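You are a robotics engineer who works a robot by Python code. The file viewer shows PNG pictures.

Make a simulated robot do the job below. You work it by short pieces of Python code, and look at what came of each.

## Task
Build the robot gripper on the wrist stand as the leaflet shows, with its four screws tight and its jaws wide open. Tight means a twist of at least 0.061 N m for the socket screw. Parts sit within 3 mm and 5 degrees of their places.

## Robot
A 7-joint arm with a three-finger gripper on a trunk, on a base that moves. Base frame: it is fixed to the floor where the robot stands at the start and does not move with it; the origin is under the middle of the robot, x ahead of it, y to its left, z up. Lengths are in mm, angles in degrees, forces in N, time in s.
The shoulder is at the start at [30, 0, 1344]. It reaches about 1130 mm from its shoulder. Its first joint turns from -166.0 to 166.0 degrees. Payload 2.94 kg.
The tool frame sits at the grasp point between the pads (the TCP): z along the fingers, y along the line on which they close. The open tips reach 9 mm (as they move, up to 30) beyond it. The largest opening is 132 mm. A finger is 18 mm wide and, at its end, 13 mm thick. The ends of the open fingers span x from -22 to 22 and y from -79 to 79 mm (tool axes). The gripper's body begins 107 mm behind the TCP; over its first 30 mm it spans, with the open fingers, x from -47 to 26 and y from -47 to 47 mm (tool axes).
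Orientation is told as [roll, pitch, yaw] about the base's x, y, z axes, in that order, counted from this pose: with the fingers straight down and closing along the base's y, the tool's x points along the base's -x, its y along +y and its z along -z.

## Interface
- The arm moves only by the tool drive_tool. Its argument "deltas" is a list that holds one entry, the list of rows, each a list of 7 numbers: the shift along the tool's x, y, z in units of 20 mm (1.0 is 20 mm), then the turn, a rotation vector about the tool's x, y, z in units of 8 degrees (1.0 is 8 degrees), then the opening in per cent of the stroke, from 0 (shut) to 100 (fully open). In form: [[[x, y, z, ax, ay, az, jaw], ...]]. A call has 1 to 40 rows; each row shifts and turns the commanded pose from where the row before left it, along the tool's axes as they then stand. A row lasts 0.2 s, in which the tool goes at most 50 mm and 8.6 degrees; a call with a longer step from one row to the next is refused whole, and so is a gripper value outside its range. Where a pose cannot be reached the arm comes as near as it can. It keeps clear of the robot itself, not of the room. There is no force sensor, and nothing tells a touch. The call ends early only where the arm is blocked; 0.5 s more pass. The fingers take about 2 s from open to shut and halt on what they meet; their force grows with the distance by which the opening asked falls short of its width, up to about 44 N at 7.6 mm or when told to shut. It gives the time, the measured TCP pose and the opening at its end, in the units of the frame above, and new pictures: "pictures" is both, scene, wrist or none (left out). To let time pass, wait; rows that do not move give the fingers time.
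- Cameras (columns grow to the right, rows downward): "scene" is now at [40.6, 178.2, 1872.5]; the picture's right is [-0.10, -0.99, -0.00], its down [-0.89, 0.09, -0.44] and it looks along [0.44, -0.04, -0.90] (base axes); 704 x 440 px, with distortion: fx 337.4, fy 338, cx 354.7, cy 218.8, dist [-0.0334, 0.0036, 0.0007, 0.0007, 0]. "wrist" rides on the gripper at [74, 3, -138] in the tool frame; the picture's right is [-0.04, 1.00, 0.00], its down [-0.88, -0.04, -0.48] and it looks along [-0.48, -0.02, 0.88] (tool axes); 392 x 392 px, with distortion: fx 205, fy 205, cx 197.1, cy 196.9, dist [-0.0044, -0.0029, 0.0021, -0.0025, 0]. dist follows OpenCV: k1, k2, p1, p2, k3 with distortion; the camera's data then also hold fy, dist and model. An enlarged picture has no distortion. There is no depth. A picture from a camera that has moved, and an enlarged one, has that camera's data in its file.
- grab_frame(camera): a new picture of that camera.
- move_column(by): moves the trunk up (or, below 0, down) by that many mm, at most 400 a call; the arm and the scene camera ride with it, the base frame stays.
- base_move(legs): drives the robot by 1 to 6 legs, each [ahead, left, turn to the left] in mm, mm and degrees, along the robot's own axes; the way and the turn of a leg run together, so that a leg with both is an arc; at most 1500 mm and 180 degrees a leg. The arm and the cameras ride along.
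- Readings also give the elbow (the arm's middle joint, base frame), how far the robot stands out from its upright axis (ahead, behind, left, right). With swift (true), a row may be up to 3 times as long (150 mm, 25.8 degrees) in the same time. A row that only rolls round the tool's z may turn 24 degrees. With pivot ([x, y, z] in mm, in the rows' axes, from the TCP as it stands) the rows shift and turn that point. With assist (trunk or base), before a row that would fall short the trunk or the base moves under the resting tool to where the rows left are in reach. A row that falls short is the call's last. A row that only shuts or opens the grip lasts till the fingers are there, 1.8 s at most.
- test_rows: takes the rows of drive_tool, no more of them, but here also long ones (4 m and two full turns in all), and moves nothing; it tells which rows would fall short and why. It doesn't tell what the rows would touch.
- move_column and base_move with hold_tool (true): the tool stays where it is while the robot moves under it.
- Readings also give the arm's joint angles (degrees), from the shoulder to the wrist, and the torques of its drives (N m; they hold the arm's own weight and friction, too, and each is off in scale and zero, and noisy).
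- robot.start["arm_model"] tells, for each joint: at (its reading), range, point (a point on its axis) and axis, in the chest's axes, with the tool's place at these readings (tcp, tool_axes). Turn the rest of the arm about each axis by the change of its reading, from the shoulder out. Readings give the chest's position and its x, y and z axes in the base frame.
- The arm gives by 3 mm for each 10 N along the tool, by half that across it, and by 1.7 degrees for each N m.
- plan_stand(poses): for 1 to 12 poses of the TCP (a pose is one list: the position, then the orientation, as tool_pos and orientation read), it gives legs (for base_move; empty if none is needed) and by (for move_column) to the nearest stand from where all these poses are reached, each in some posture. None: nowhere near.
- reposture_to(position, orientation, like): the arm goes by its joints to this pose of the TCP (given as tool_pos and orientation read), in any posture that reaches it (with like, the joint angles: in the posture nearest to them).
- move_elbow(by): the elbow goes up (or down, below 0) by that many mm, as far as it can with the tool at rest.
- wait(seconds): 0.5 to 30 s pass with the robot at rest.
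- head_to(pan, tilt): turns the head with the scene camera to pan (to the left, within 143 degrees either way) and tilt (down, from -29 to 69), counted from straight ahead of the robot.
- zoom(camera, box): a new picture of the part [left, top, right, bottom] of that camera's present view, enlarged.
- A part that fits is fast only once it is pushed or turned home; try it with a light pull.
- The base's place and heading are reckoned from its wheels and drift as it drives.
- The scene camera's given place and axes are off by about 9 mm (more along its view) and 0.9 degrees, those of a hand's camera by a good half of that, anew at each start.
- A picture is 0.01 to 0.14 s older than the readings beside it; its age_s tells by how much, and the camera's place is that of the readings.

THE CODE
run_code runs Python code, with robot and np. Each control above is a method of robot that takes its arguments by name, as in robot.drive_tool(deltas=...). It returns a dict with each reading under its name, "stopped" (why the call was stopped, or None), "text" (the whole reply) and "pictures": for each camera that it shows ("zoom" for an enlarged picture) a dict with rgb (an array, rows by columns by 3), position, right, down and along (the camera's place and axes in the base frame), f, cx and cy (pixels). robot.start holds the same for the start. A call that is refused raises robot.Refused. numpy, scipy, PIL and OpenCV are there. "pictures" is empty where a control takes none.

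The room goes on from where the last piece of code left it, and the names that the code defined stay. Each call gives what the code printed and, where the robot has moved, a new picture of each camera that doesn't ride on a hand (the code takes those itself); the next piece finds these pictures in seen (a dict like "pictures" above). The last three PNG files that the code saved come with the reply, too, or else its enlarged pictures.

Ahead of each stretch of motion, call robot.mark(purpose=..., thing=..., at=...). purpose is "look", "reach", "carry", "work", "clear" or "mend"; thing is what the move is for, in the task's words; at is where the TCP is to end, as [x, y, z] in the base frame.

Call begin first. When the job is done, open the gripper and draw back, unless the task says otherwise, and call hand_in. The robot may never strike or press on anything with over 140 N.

Request:
begin()

```text
The code runs in /workdir/runs/start0.
clock: 0.0
tool_pos: [191.3, -483.5, 1168.2]
orientation: [0.0, 0.2, -0.1]
gripper_width: 131.8
joint angles: [71.6, 8.8, 27.7, 101.9, 0.0, 41.5, -71.6]
joint torques: [-0.71, -21.83, -20.68, -10.74, 0.02, 0.07, 0.04]
elbow: [91.1, -194.3, 1721.5]
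trunk travel left (down, up): [-408.0, 132.0]
robot x, y, heading: [-2.5, 1.1, 0.3]
stands out: [270.0, 298.0, 270.0, 572.0]
chest position: [2.6, -3.0, 1342.5]
chest axes: [[1.0, 0.0, -0.0017], [0.0, 1.0, 0.0026], [0.0017, -0.0026, 1.0]]
head pan, tilt: [-5.9, 63.8]
at 0 s; pictures: scene
```

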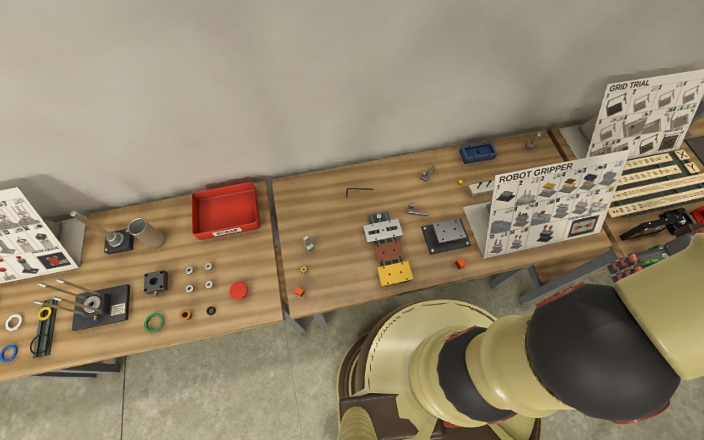

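```python
print(robot.start.keys())
print(robot.start['arm_model'])
from PIL import Image
def save(p,name,scale=1):
    im=Image.fromarray(p['rgb'])
    if scale!=1: im=im.resize((int(im.width*scale),int(im.height*scale)),Image.LANCZOS)
    im.save(name)
r=robot.zoom(camera='scene',box=[480,145,635,265]); z=r['pictures']['zoom']; print(z['rgb'].shape,{k:v for k,v in z.items() if k!='rgb'})
save(z,'a.png')
r=robot.zoom(camera='scene',box=[280,170,480,310]); save(r['pictures']['zoom'],'b.png')
r=robot.zoom(camera='scene',box=[400,120,560,240]); save(r['pictures']['zoom'],'c.png')
```

```text
dict_keys(['stopped', 'text', 'clock', 'tool_pos', 'orientation', 'gripper_width', 'joint angles', 'joint torques', 'elbow', 'trunk travel left (down, up)', 'robot x, y, heading', 'stands out', 'chest position', 'chest axes', 'head pan, tilt', 'pictures', 'arm_model'])
{'at': [71.59, 8.85, 27.68, 101.88, 0.01, 41.5, -71.59], 'range': [[-164.0, 164.0], [-84.0, 118.0], [-26.0, 95.0], [2.0, 147.0], [-164.0, 164.0], [-115.0, 115.0], [-172.0, 172.0]], 'point': [[28.0, 3.0, -176.9], [27.7, 3.5, 1.1], [38.2, -28.6, 222.2], [90.5, -186.2, 377.6], [128.2, -299.1, 306.8], [187.4, -476.4, 97.4], [187.5, -476.7, 27.4]], 'axis': [[0.0017, -0.0026, -1.0], [0.9488, 0.3158, 0.0008], [0.9488, 0.3158, 0.0008], [0.9488, 0.3158, 0.0008], [0.211, -0.6318, -0.7458], [0.9488, 0.3157, 0.0009], [0.0023, -0.0041, -1.0]], 'slides': [False, False, False, False, False, False, False], 'tcp': [188.0, -477.5, -170.6], 'tool_axes': [[-1.0, 0.0, -0.0023], [0.0, 1.0, -0.0041], [0.0023, -0.0041, -1.0]]}
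(442, 704, 3) {'position': array([  40.6,  178.2, 1872.5]), 'right': array([-0.1027, -0.9947, -0.0024]), 'down': array([-0.8936,  0.0933, -0.4391]), 'along': array([ 0.437 , -0.043 , -0.8984]), 'f': 1215.8, 'cx': -391.1, 'cy': 272.3, 'age_s': 0.041}
at 0 s; pictures: a.png, b.png, c.png
```

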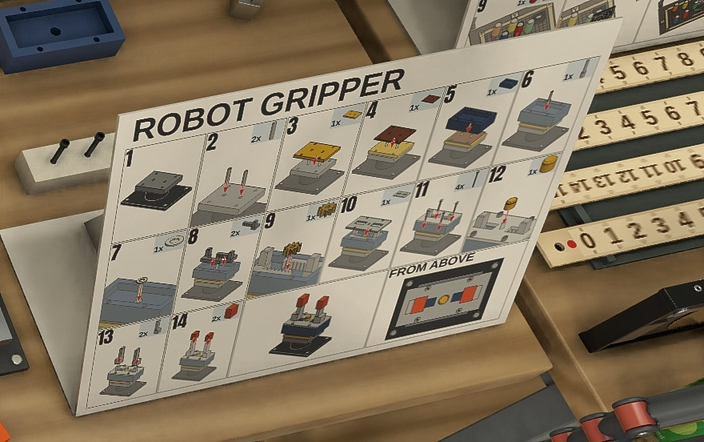

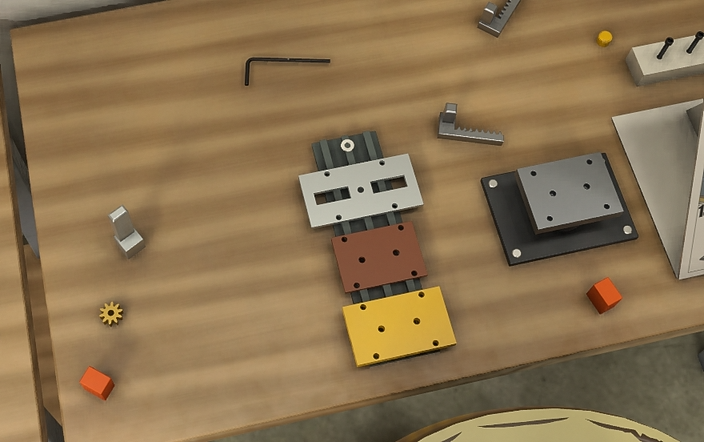

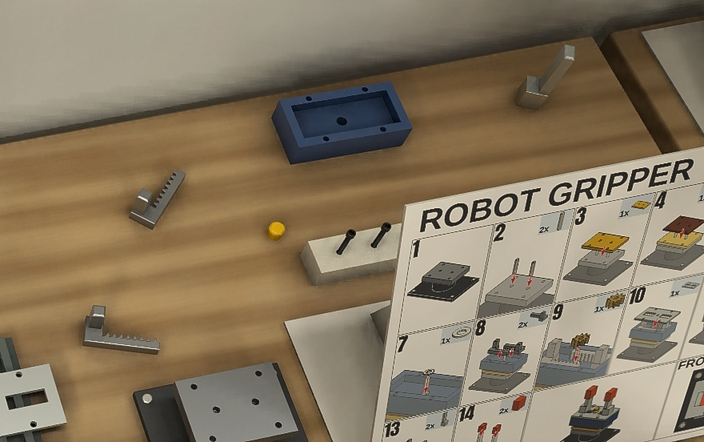

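```python
def Z(box,name,cam='scene',scale=1):
    r=robot.zoom(camera=cam,box=list(box)); z=r['pictures']['zoom']; save(z,name,scale); return z
Z([490,165,560,215],'a.png',scale=2);Z([550,155,625,210],'b.png',scale=2);Z([482,205,562,258],'c.png',scale=2)
```

```text
at 0 s; pictures: a.png, b.png, c.png
```

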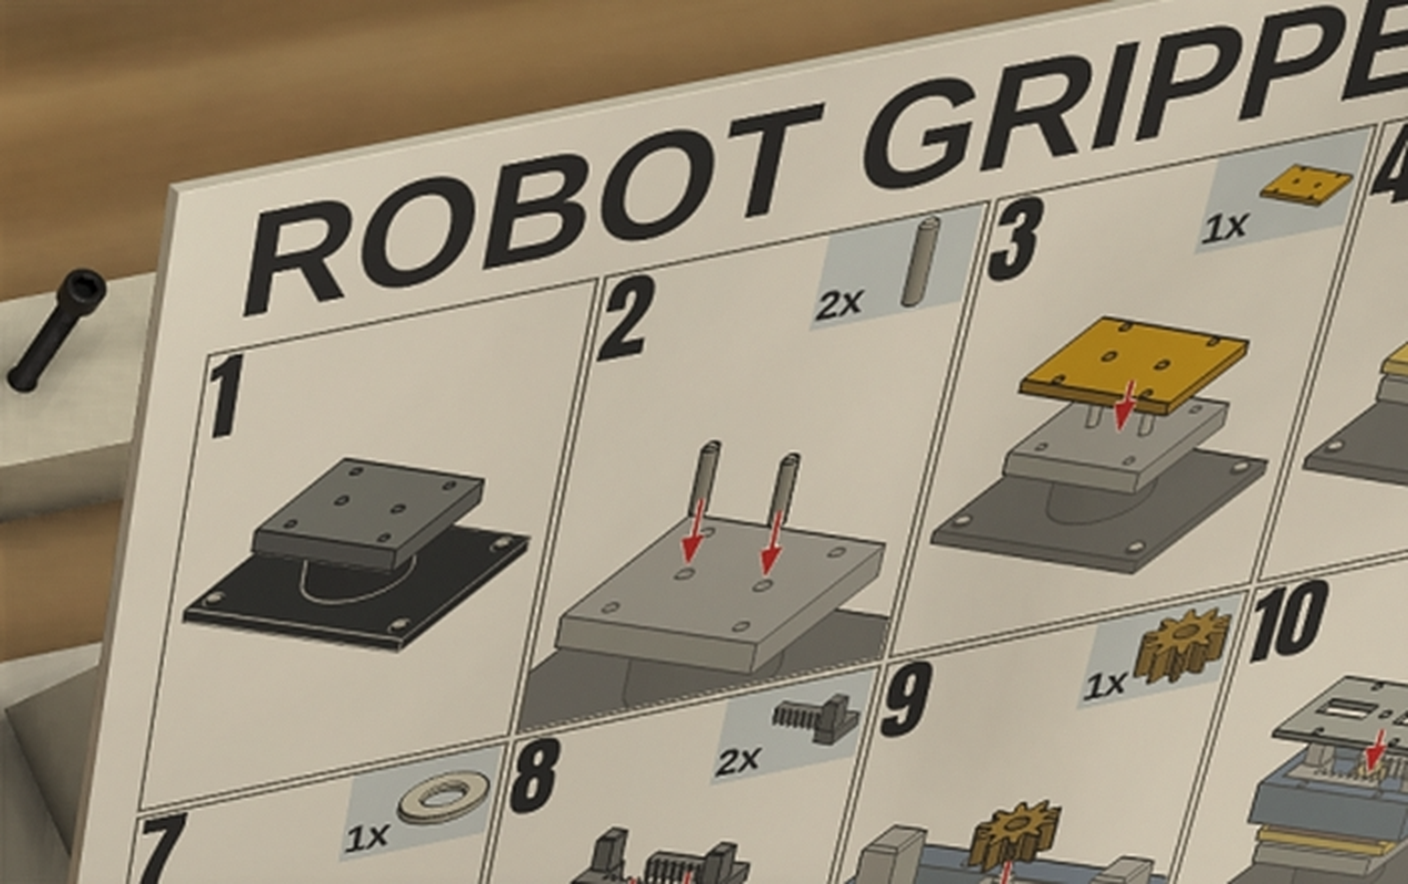

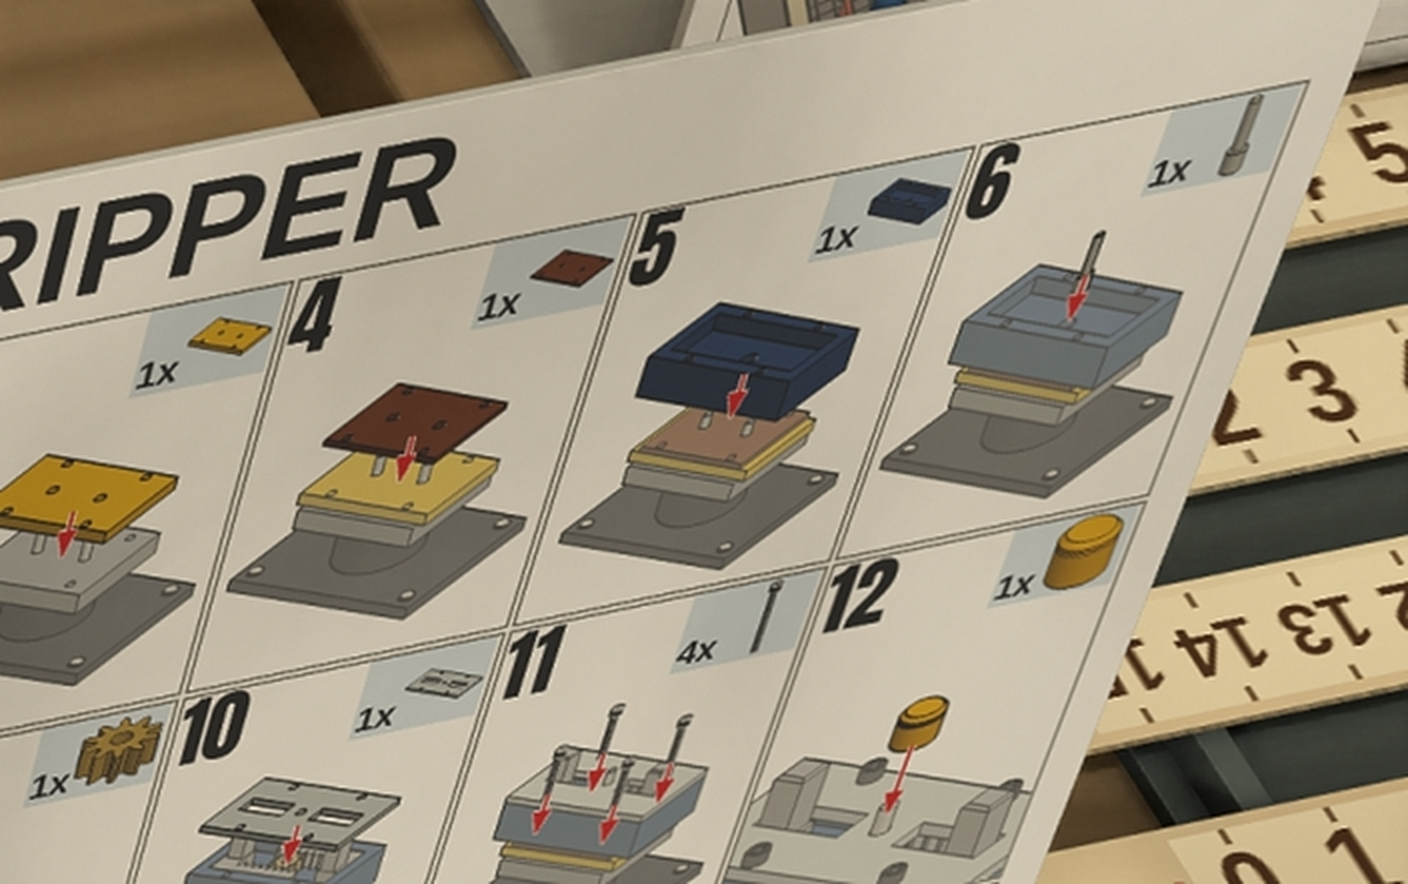

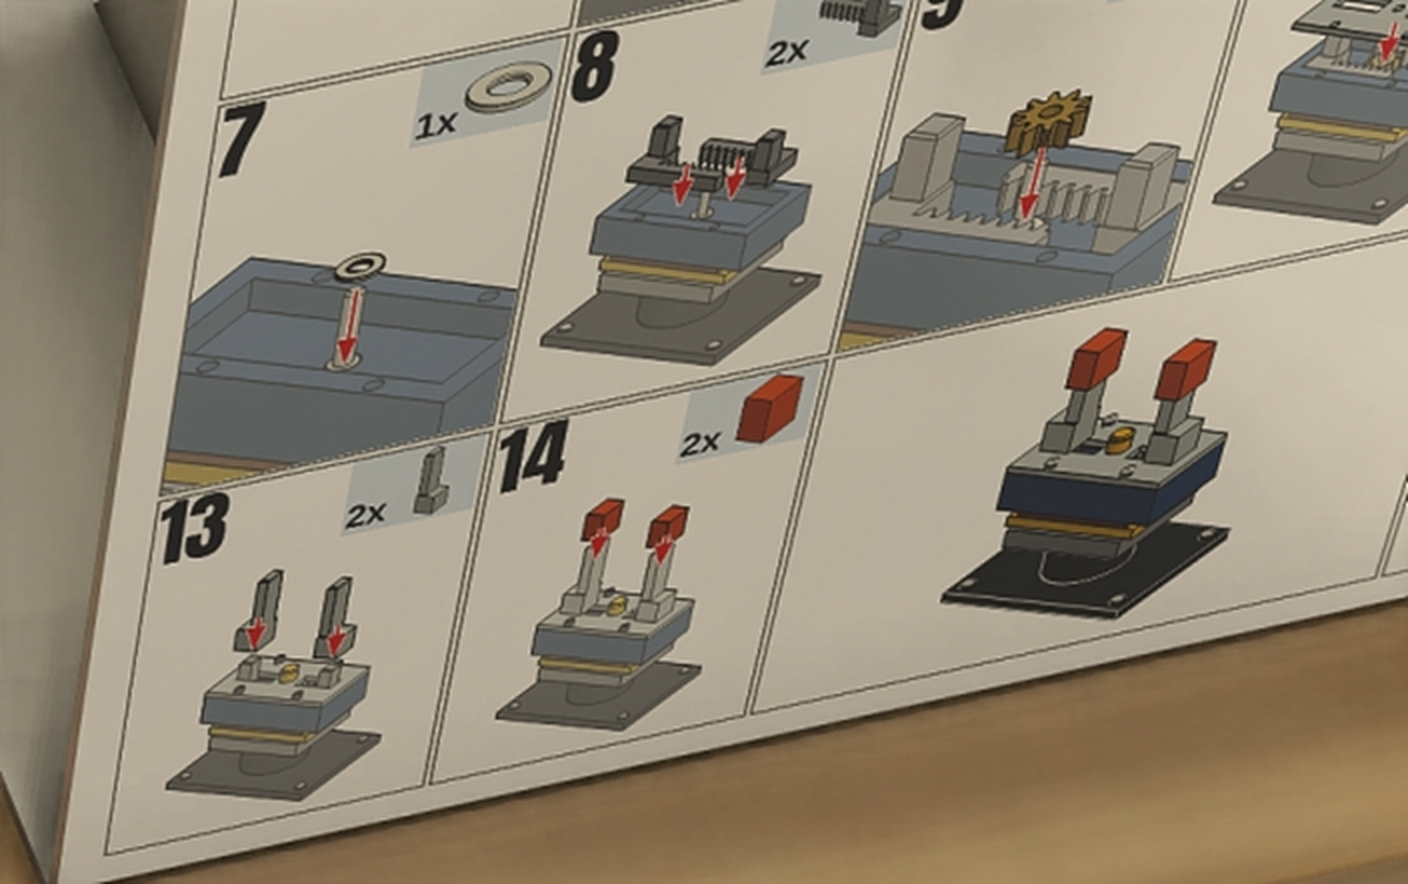

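```python
Z([555,200,605,242],'a.png',scale=2);Z([525,185,585,222],'b.png',scale=2);Z([575,170,625,210],'c.png',scale=2)
```

```text
at 0 s; pictures: a.png, b.png, c.png
```

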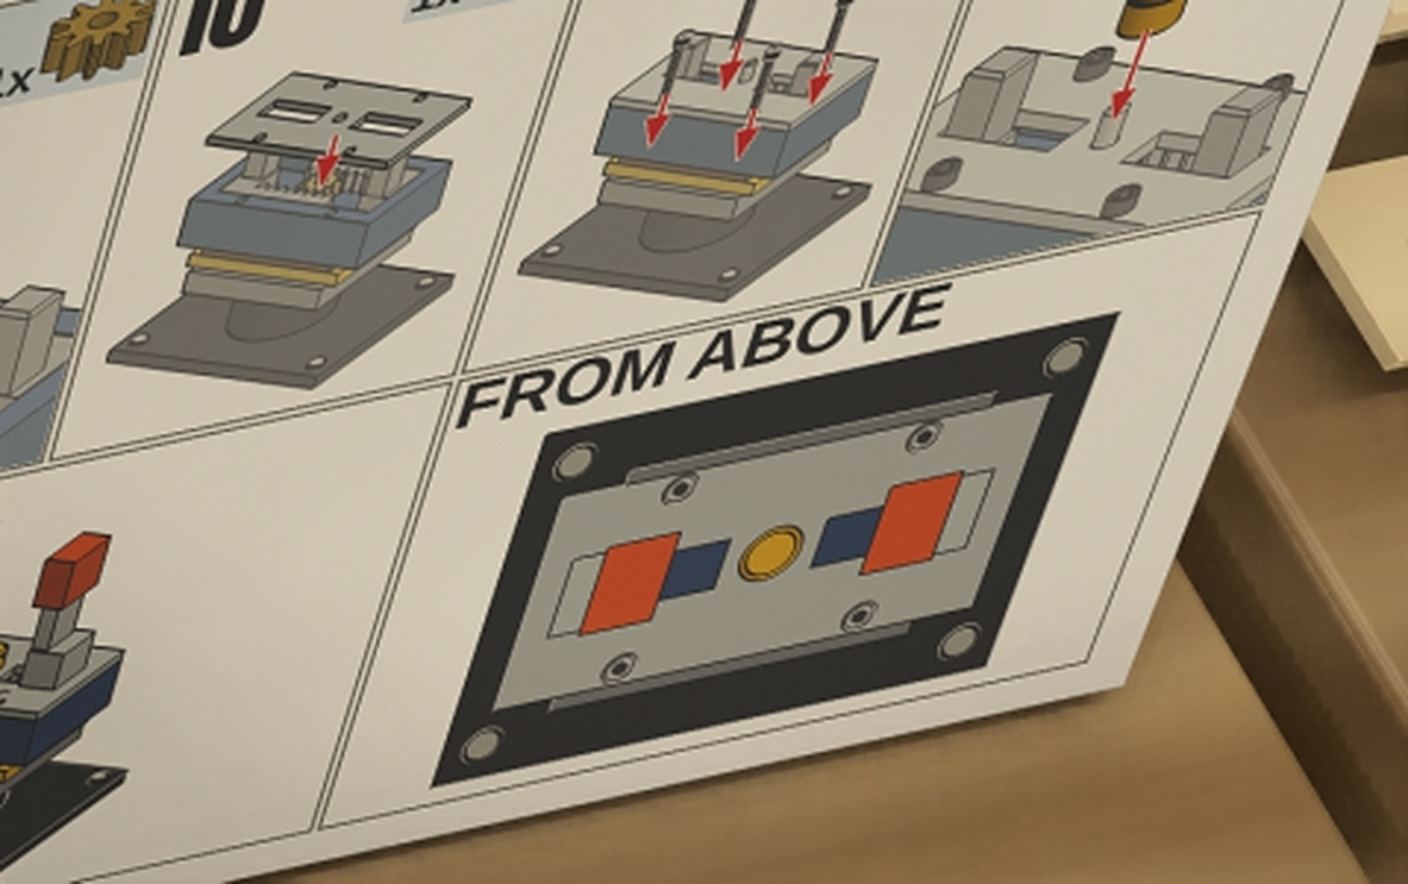

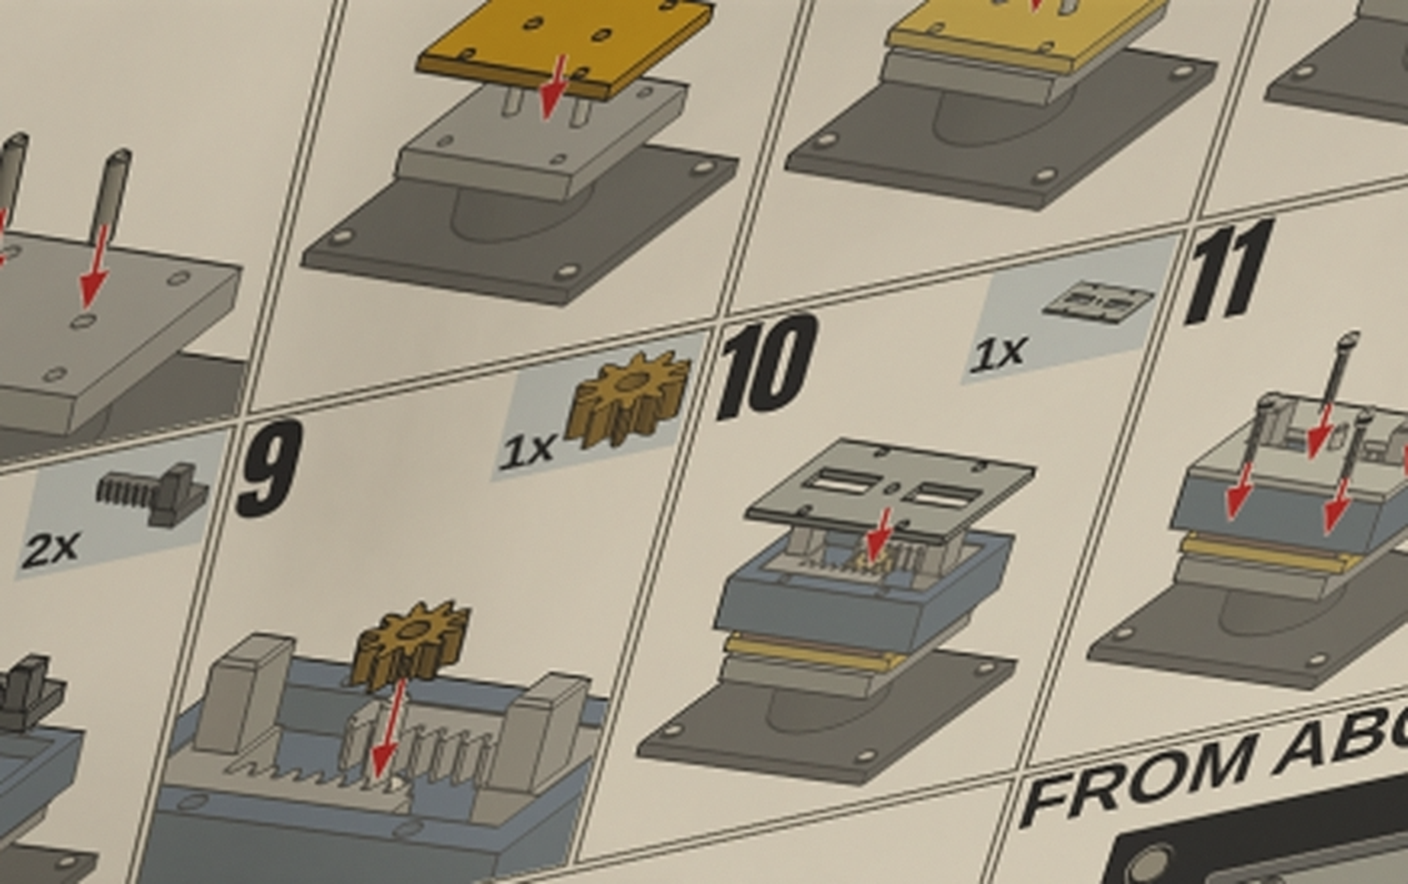

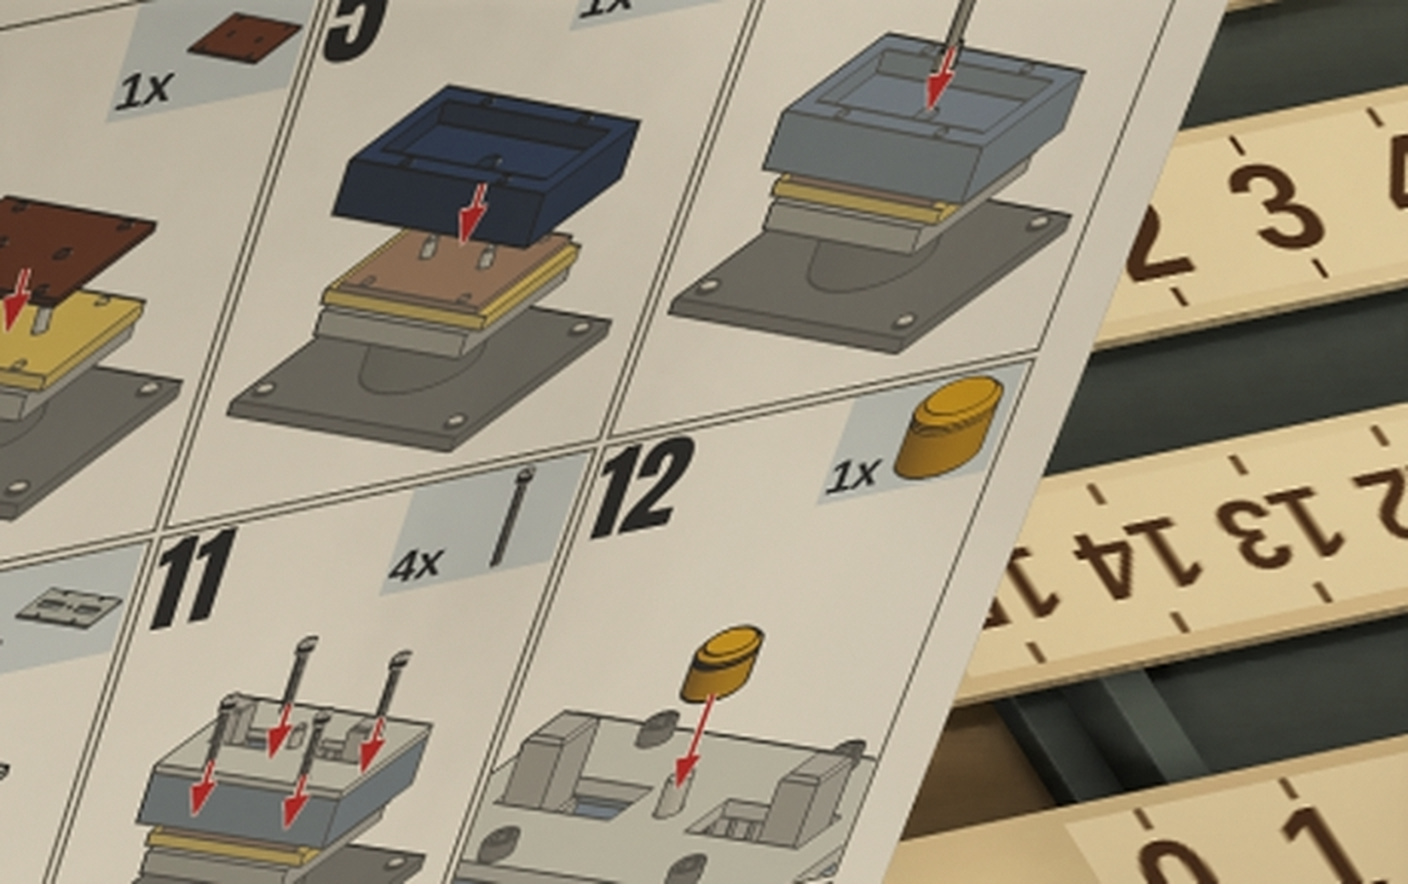

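```python
r=robot.grab_frame(camera='wrist'); w0=r['pictures']['wrist']; print({k:v for k,v in w0.items() if k!='rgb'}); save(w0,'a.png',2)
s0=robot.grab_frame(camera='scene')['pictures']['scene'];print({k:v for k,v in s0.items() if k!='rgb'})
Z([410,205,490,275],'b.png',scale=2);Z([350,205,430,290],'c.png',scale=2)
```

```text
{'position': array([ 118.1, -480.8, 1307. ]), 'right': array([4.370e-02, 9.991e-01, 9.000e-04]), 'down': array([ 0.8801, -0.0389,  0.4732]), 'along': array([ 0.4728, -0.02  , -0.8809]), 'f': 205.0, 'cx': 197.1, 'cy': 196.9, 'fy': 205.0, 'dist': array([-0.0044, -0.0029,  0.0021, -0.0025,  0.    ]), 'model': 'radial', 'age_s': 0.051}
{'position': array([  40.6,  178.2, 1872.5]), 'right': array([-0.1027, -0.9947, -0.0024]), 'down': array([-0.8936,  0.0933, -0.4391]), 'along': array([ 0.437 , -0.043 , -0.8984]), 'f': 337.4, 'cx': 354.7, 'cy': 218.8, 'fy': 338.0, 'dist': array([-0.0334,  0.0036,  0.0007,  0.0007,  0.    ]), 'model': 'radial', 'age_s': 0.041}
at 0 s; pictures: a.png, b.png, c.png
```

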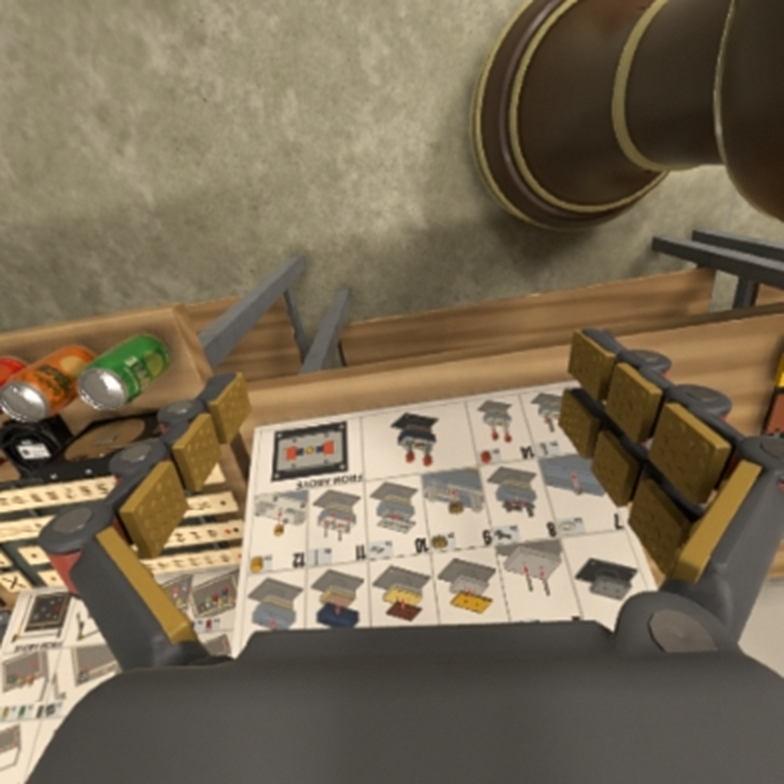

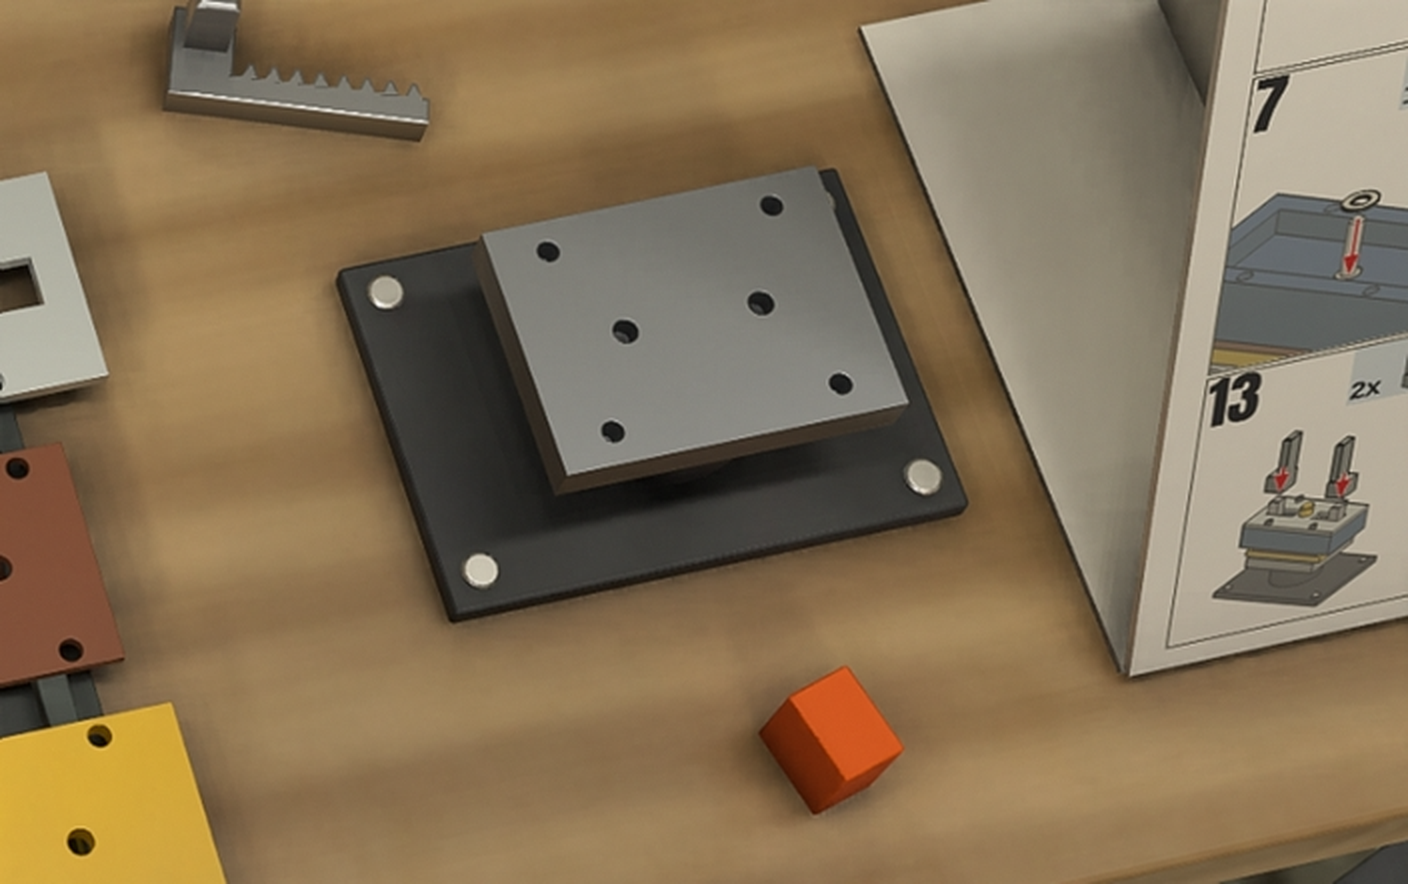

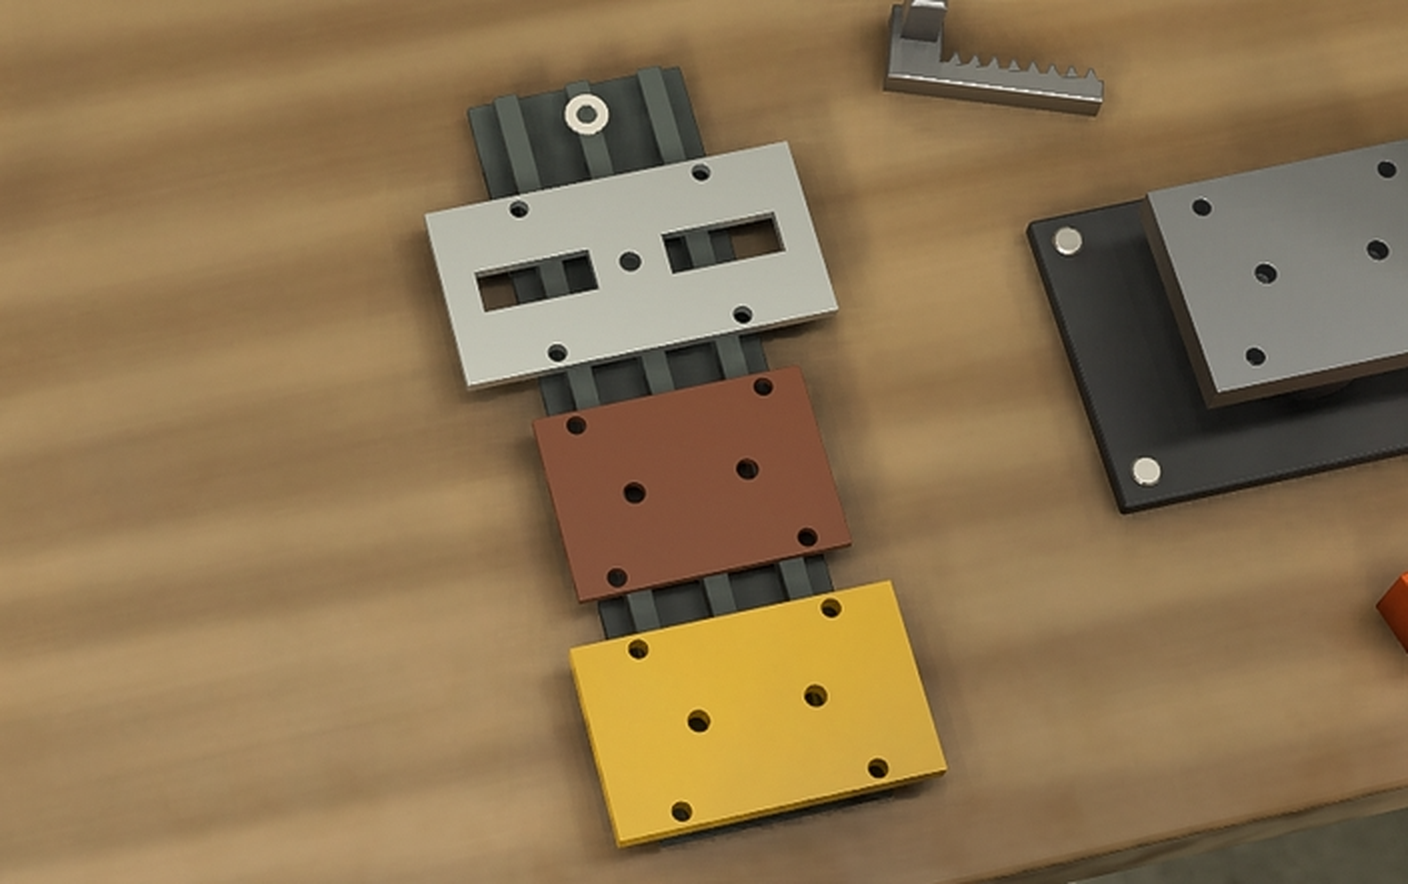

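```python
import cv2
from scipy.spatial.transform import Rotation as Rot
from scipy.optimize import least_squares
def ray(p,u,v):
    fx=p['f'];fy=p.get('fy',fx)
    if 'dist' in p:
        K=np.array([[fx,0,p['cx']],[0,fy,p['cy']],[0,0,1.]])
        x,y=cv2.undistortPoints(np.array([[[u,v]]],float),K,np.array(p['dist'],float))[0,0]
    else: x=(u-p['cx'])/fx;y=(v-p['cy'])/fy
    d=x*np.array(p['right'])+y*np.array(p['down'])+np.array(p['along'])
    return np.array(p['position'],float),d/np.linalg.norm(d)
def proj(p,X):
    X=np.atleast_2d(np.array(X,float))-p['position']
    z=X@p['along'];x=X@p['right']/z;y=X@p['down']/z
    if 'dist' in p:
        k1,k2,p1,p2,k3=p['dist'];r2=x*x+y*y;k=1+k1*r2+k2*r2**2+k3*r2**3
        x,y=x*k+2*p1*x*y+p2*(r2+2*x*x),y*k+p1*(r2+2*y*y)+2*p2*x*y
    return np.stack([x*p['f']+p['cx'],y*p.get('fy',p['f'])+p['cy']],-1)
def onz(p,u,v,z):
    o,d=ray(p,u,v);return o+d*(z-o[2])/d[2]
def tri(rays):
    A=np.zeros((3,3));b=np.zeros(3)
    for o,d in rays:
        M=np.eye(3)-np.outer(d,d);A+=M;b+=M@o
    X=np.linalg.solve(A,b)
    return X,[np.linalg.norm(np.cross(X-o,d)) for o,d in rays]
np.set_printoptions(precision=2,suppress=True,linewidth=150)
zw1=Z([110,160,210,260],'a.png','wrist',2)
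zw2=Z([250,150,392,310],'b.png','wrist',2)
zs1=Z([480,145,635,265],'c.png',scale=2)
print(zw1['rgb'].shape)
```

```text
(392, 392, 3)
at 0 s; pictures: a.png, b.png, c.png
```

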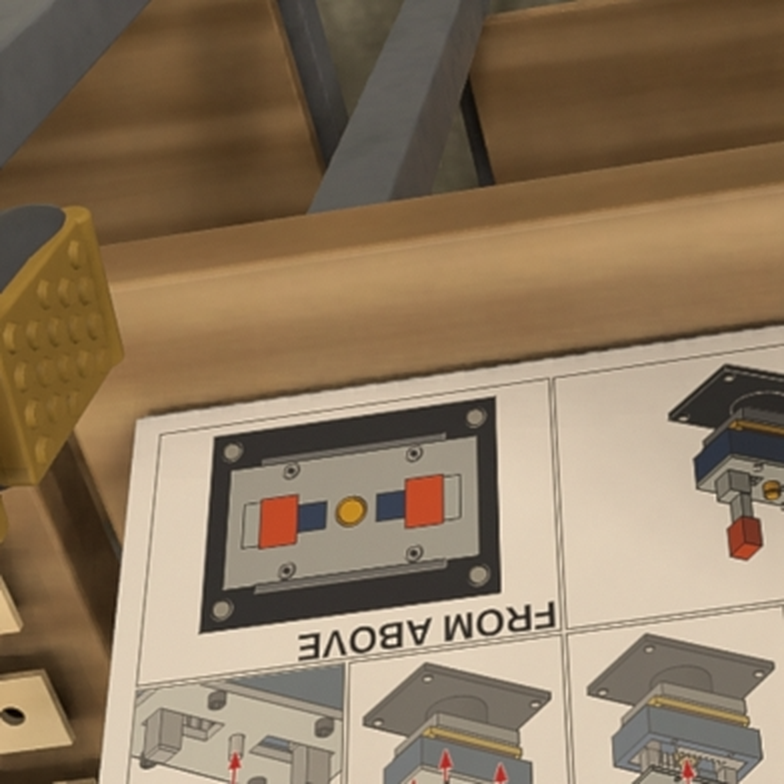

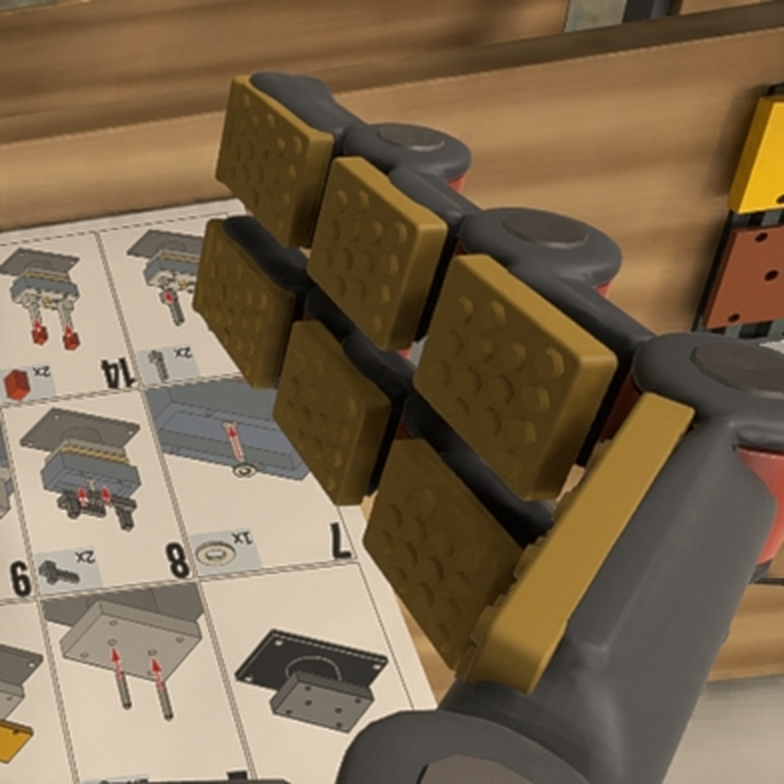

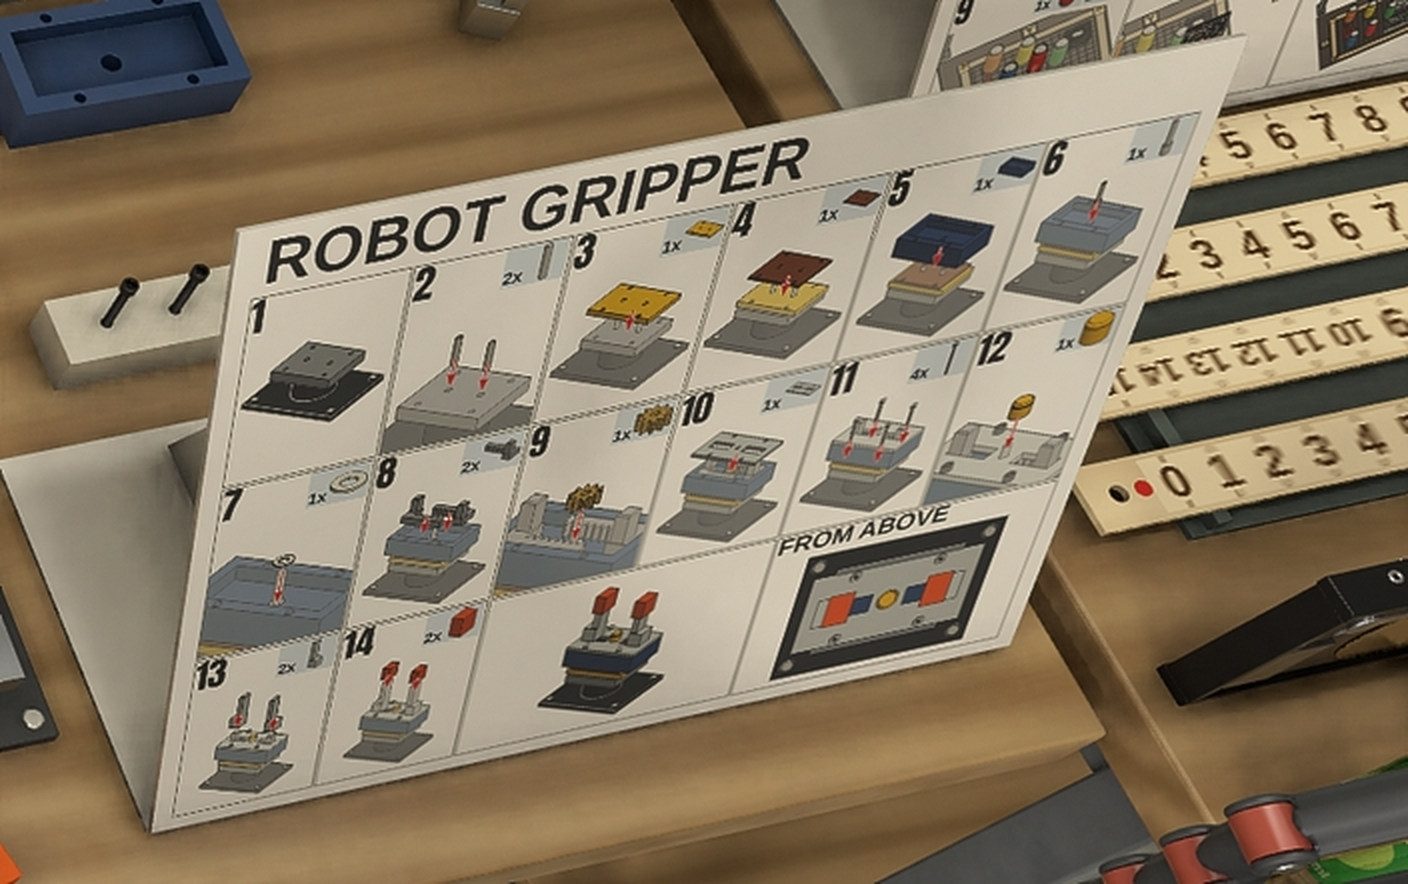

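```python
def R2(p,U,V,s=2): return ray(p,(U+.5)/s-.5,(V+.5)/s-.5)
def O2(p,U,V,z,s=2): return onz(p,(U+.5)/s-.5,(V+.5)/s-.5,z)
print(tri([R2(zs1,1008,647),R2(zw1,136,419)]))
print(tri([R2(zs1,889,599),R2(zw1,351,511)]))
X,_=tri([R2(zs1,1008,647),R2(zw1,136,419)]);zt=X[2]
for n,(u,v) in dict(stand=(446,238),key=(355,190),rack1=(417,211),rack2=(427,174),housing=(478,154),finger1=(308,247),finger2=(531,147),gear=(304,269),pad1=(299,292),pad2=(460,264),cap=(460,182),yellow=(395,273),washer=(378,215),holderL=(472,192),edgeL=(285,318),edgeR=(610,245),backL=(273,180),backR=(550,127),leafBL=(486,258)).items():
    print(n,onz(s0,u,v,zt))
```

```text
(array([ 398.55, -673.39,  858.71]), [np.float64(0.4563684049840368), np.float64(0.45636840498397496)])
(array([ 411.3 , -596.91,  898.46]), [np.float64(0.4511913592172692), np.float64(0.45119135921715614)])
stand [ 433.75 -159.03  858.71]
key [644.75 117.17 858.71]
rack1 [541.04 -83.01 858.71]
rack2 [ 684.24 -146.14  858.71]
housing [ 752.02 -352.41  858.71]
finger1 [449.08 289.5  858.71]
finger2 [ 764.13 -561.78  858.71]
gear [376.91 305.12 858.71]
pad1 [306.02 323.03 858.71]
pad2 [ 342.24 -183.54  858.71]
cap [ 639.16 -256.07  858.71]
yellow [334.88  24.51 858.71]
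washer [539.72  50.3  858.71]
holderL [ 594.71 -288.08  858.71]
edgeL [233.08 366.62 858.71]
edgeR [ 352.78 -690.94  858.71]
backL [716.51 403.   858.71]
backR [ 851.46 -670.11  858.71]
leafBL [ 352.94 -270.81  858.71]
at 0 s; pictures: none, as the robot has not moved
```

```python
A=O2(zs1,152,831,858.7);B=np.array([398.55,-673.39,858.71]);C=np.array([411.3,-596.91,898.46])
n=np.cross(B-A,C-A);n/=np.linalg.norm(n);print(A,n,np.linalg.norm(B-A))
def onplane(o,d,P,n): return o+d*((P-o)@n)/(d@n)
for U,V in [(238,228),(1245,38)]: print(onplane(*R2(zs1,U,V),A,n))
print('foot',O2(zs1,2,472,858))
za=Z([285,228,335,302],'a.png',scale=2);zb=Z([340,165,445,225],'b.png',scale=2);zc=Z([450,128,550,200],'c.png',scale=2)
```

```text
[ 352.43 -263.14  858.7 ] [-0.88 -0.1   0.47] 412.83255071409184
[ 493.28 -240.63 1125.69]
[ 538.12 -646.61 1124.2 ]
foot [ 533.85 -241.35  858.  ]
at 0 s; pictures: a.png, b.png, c.png
```

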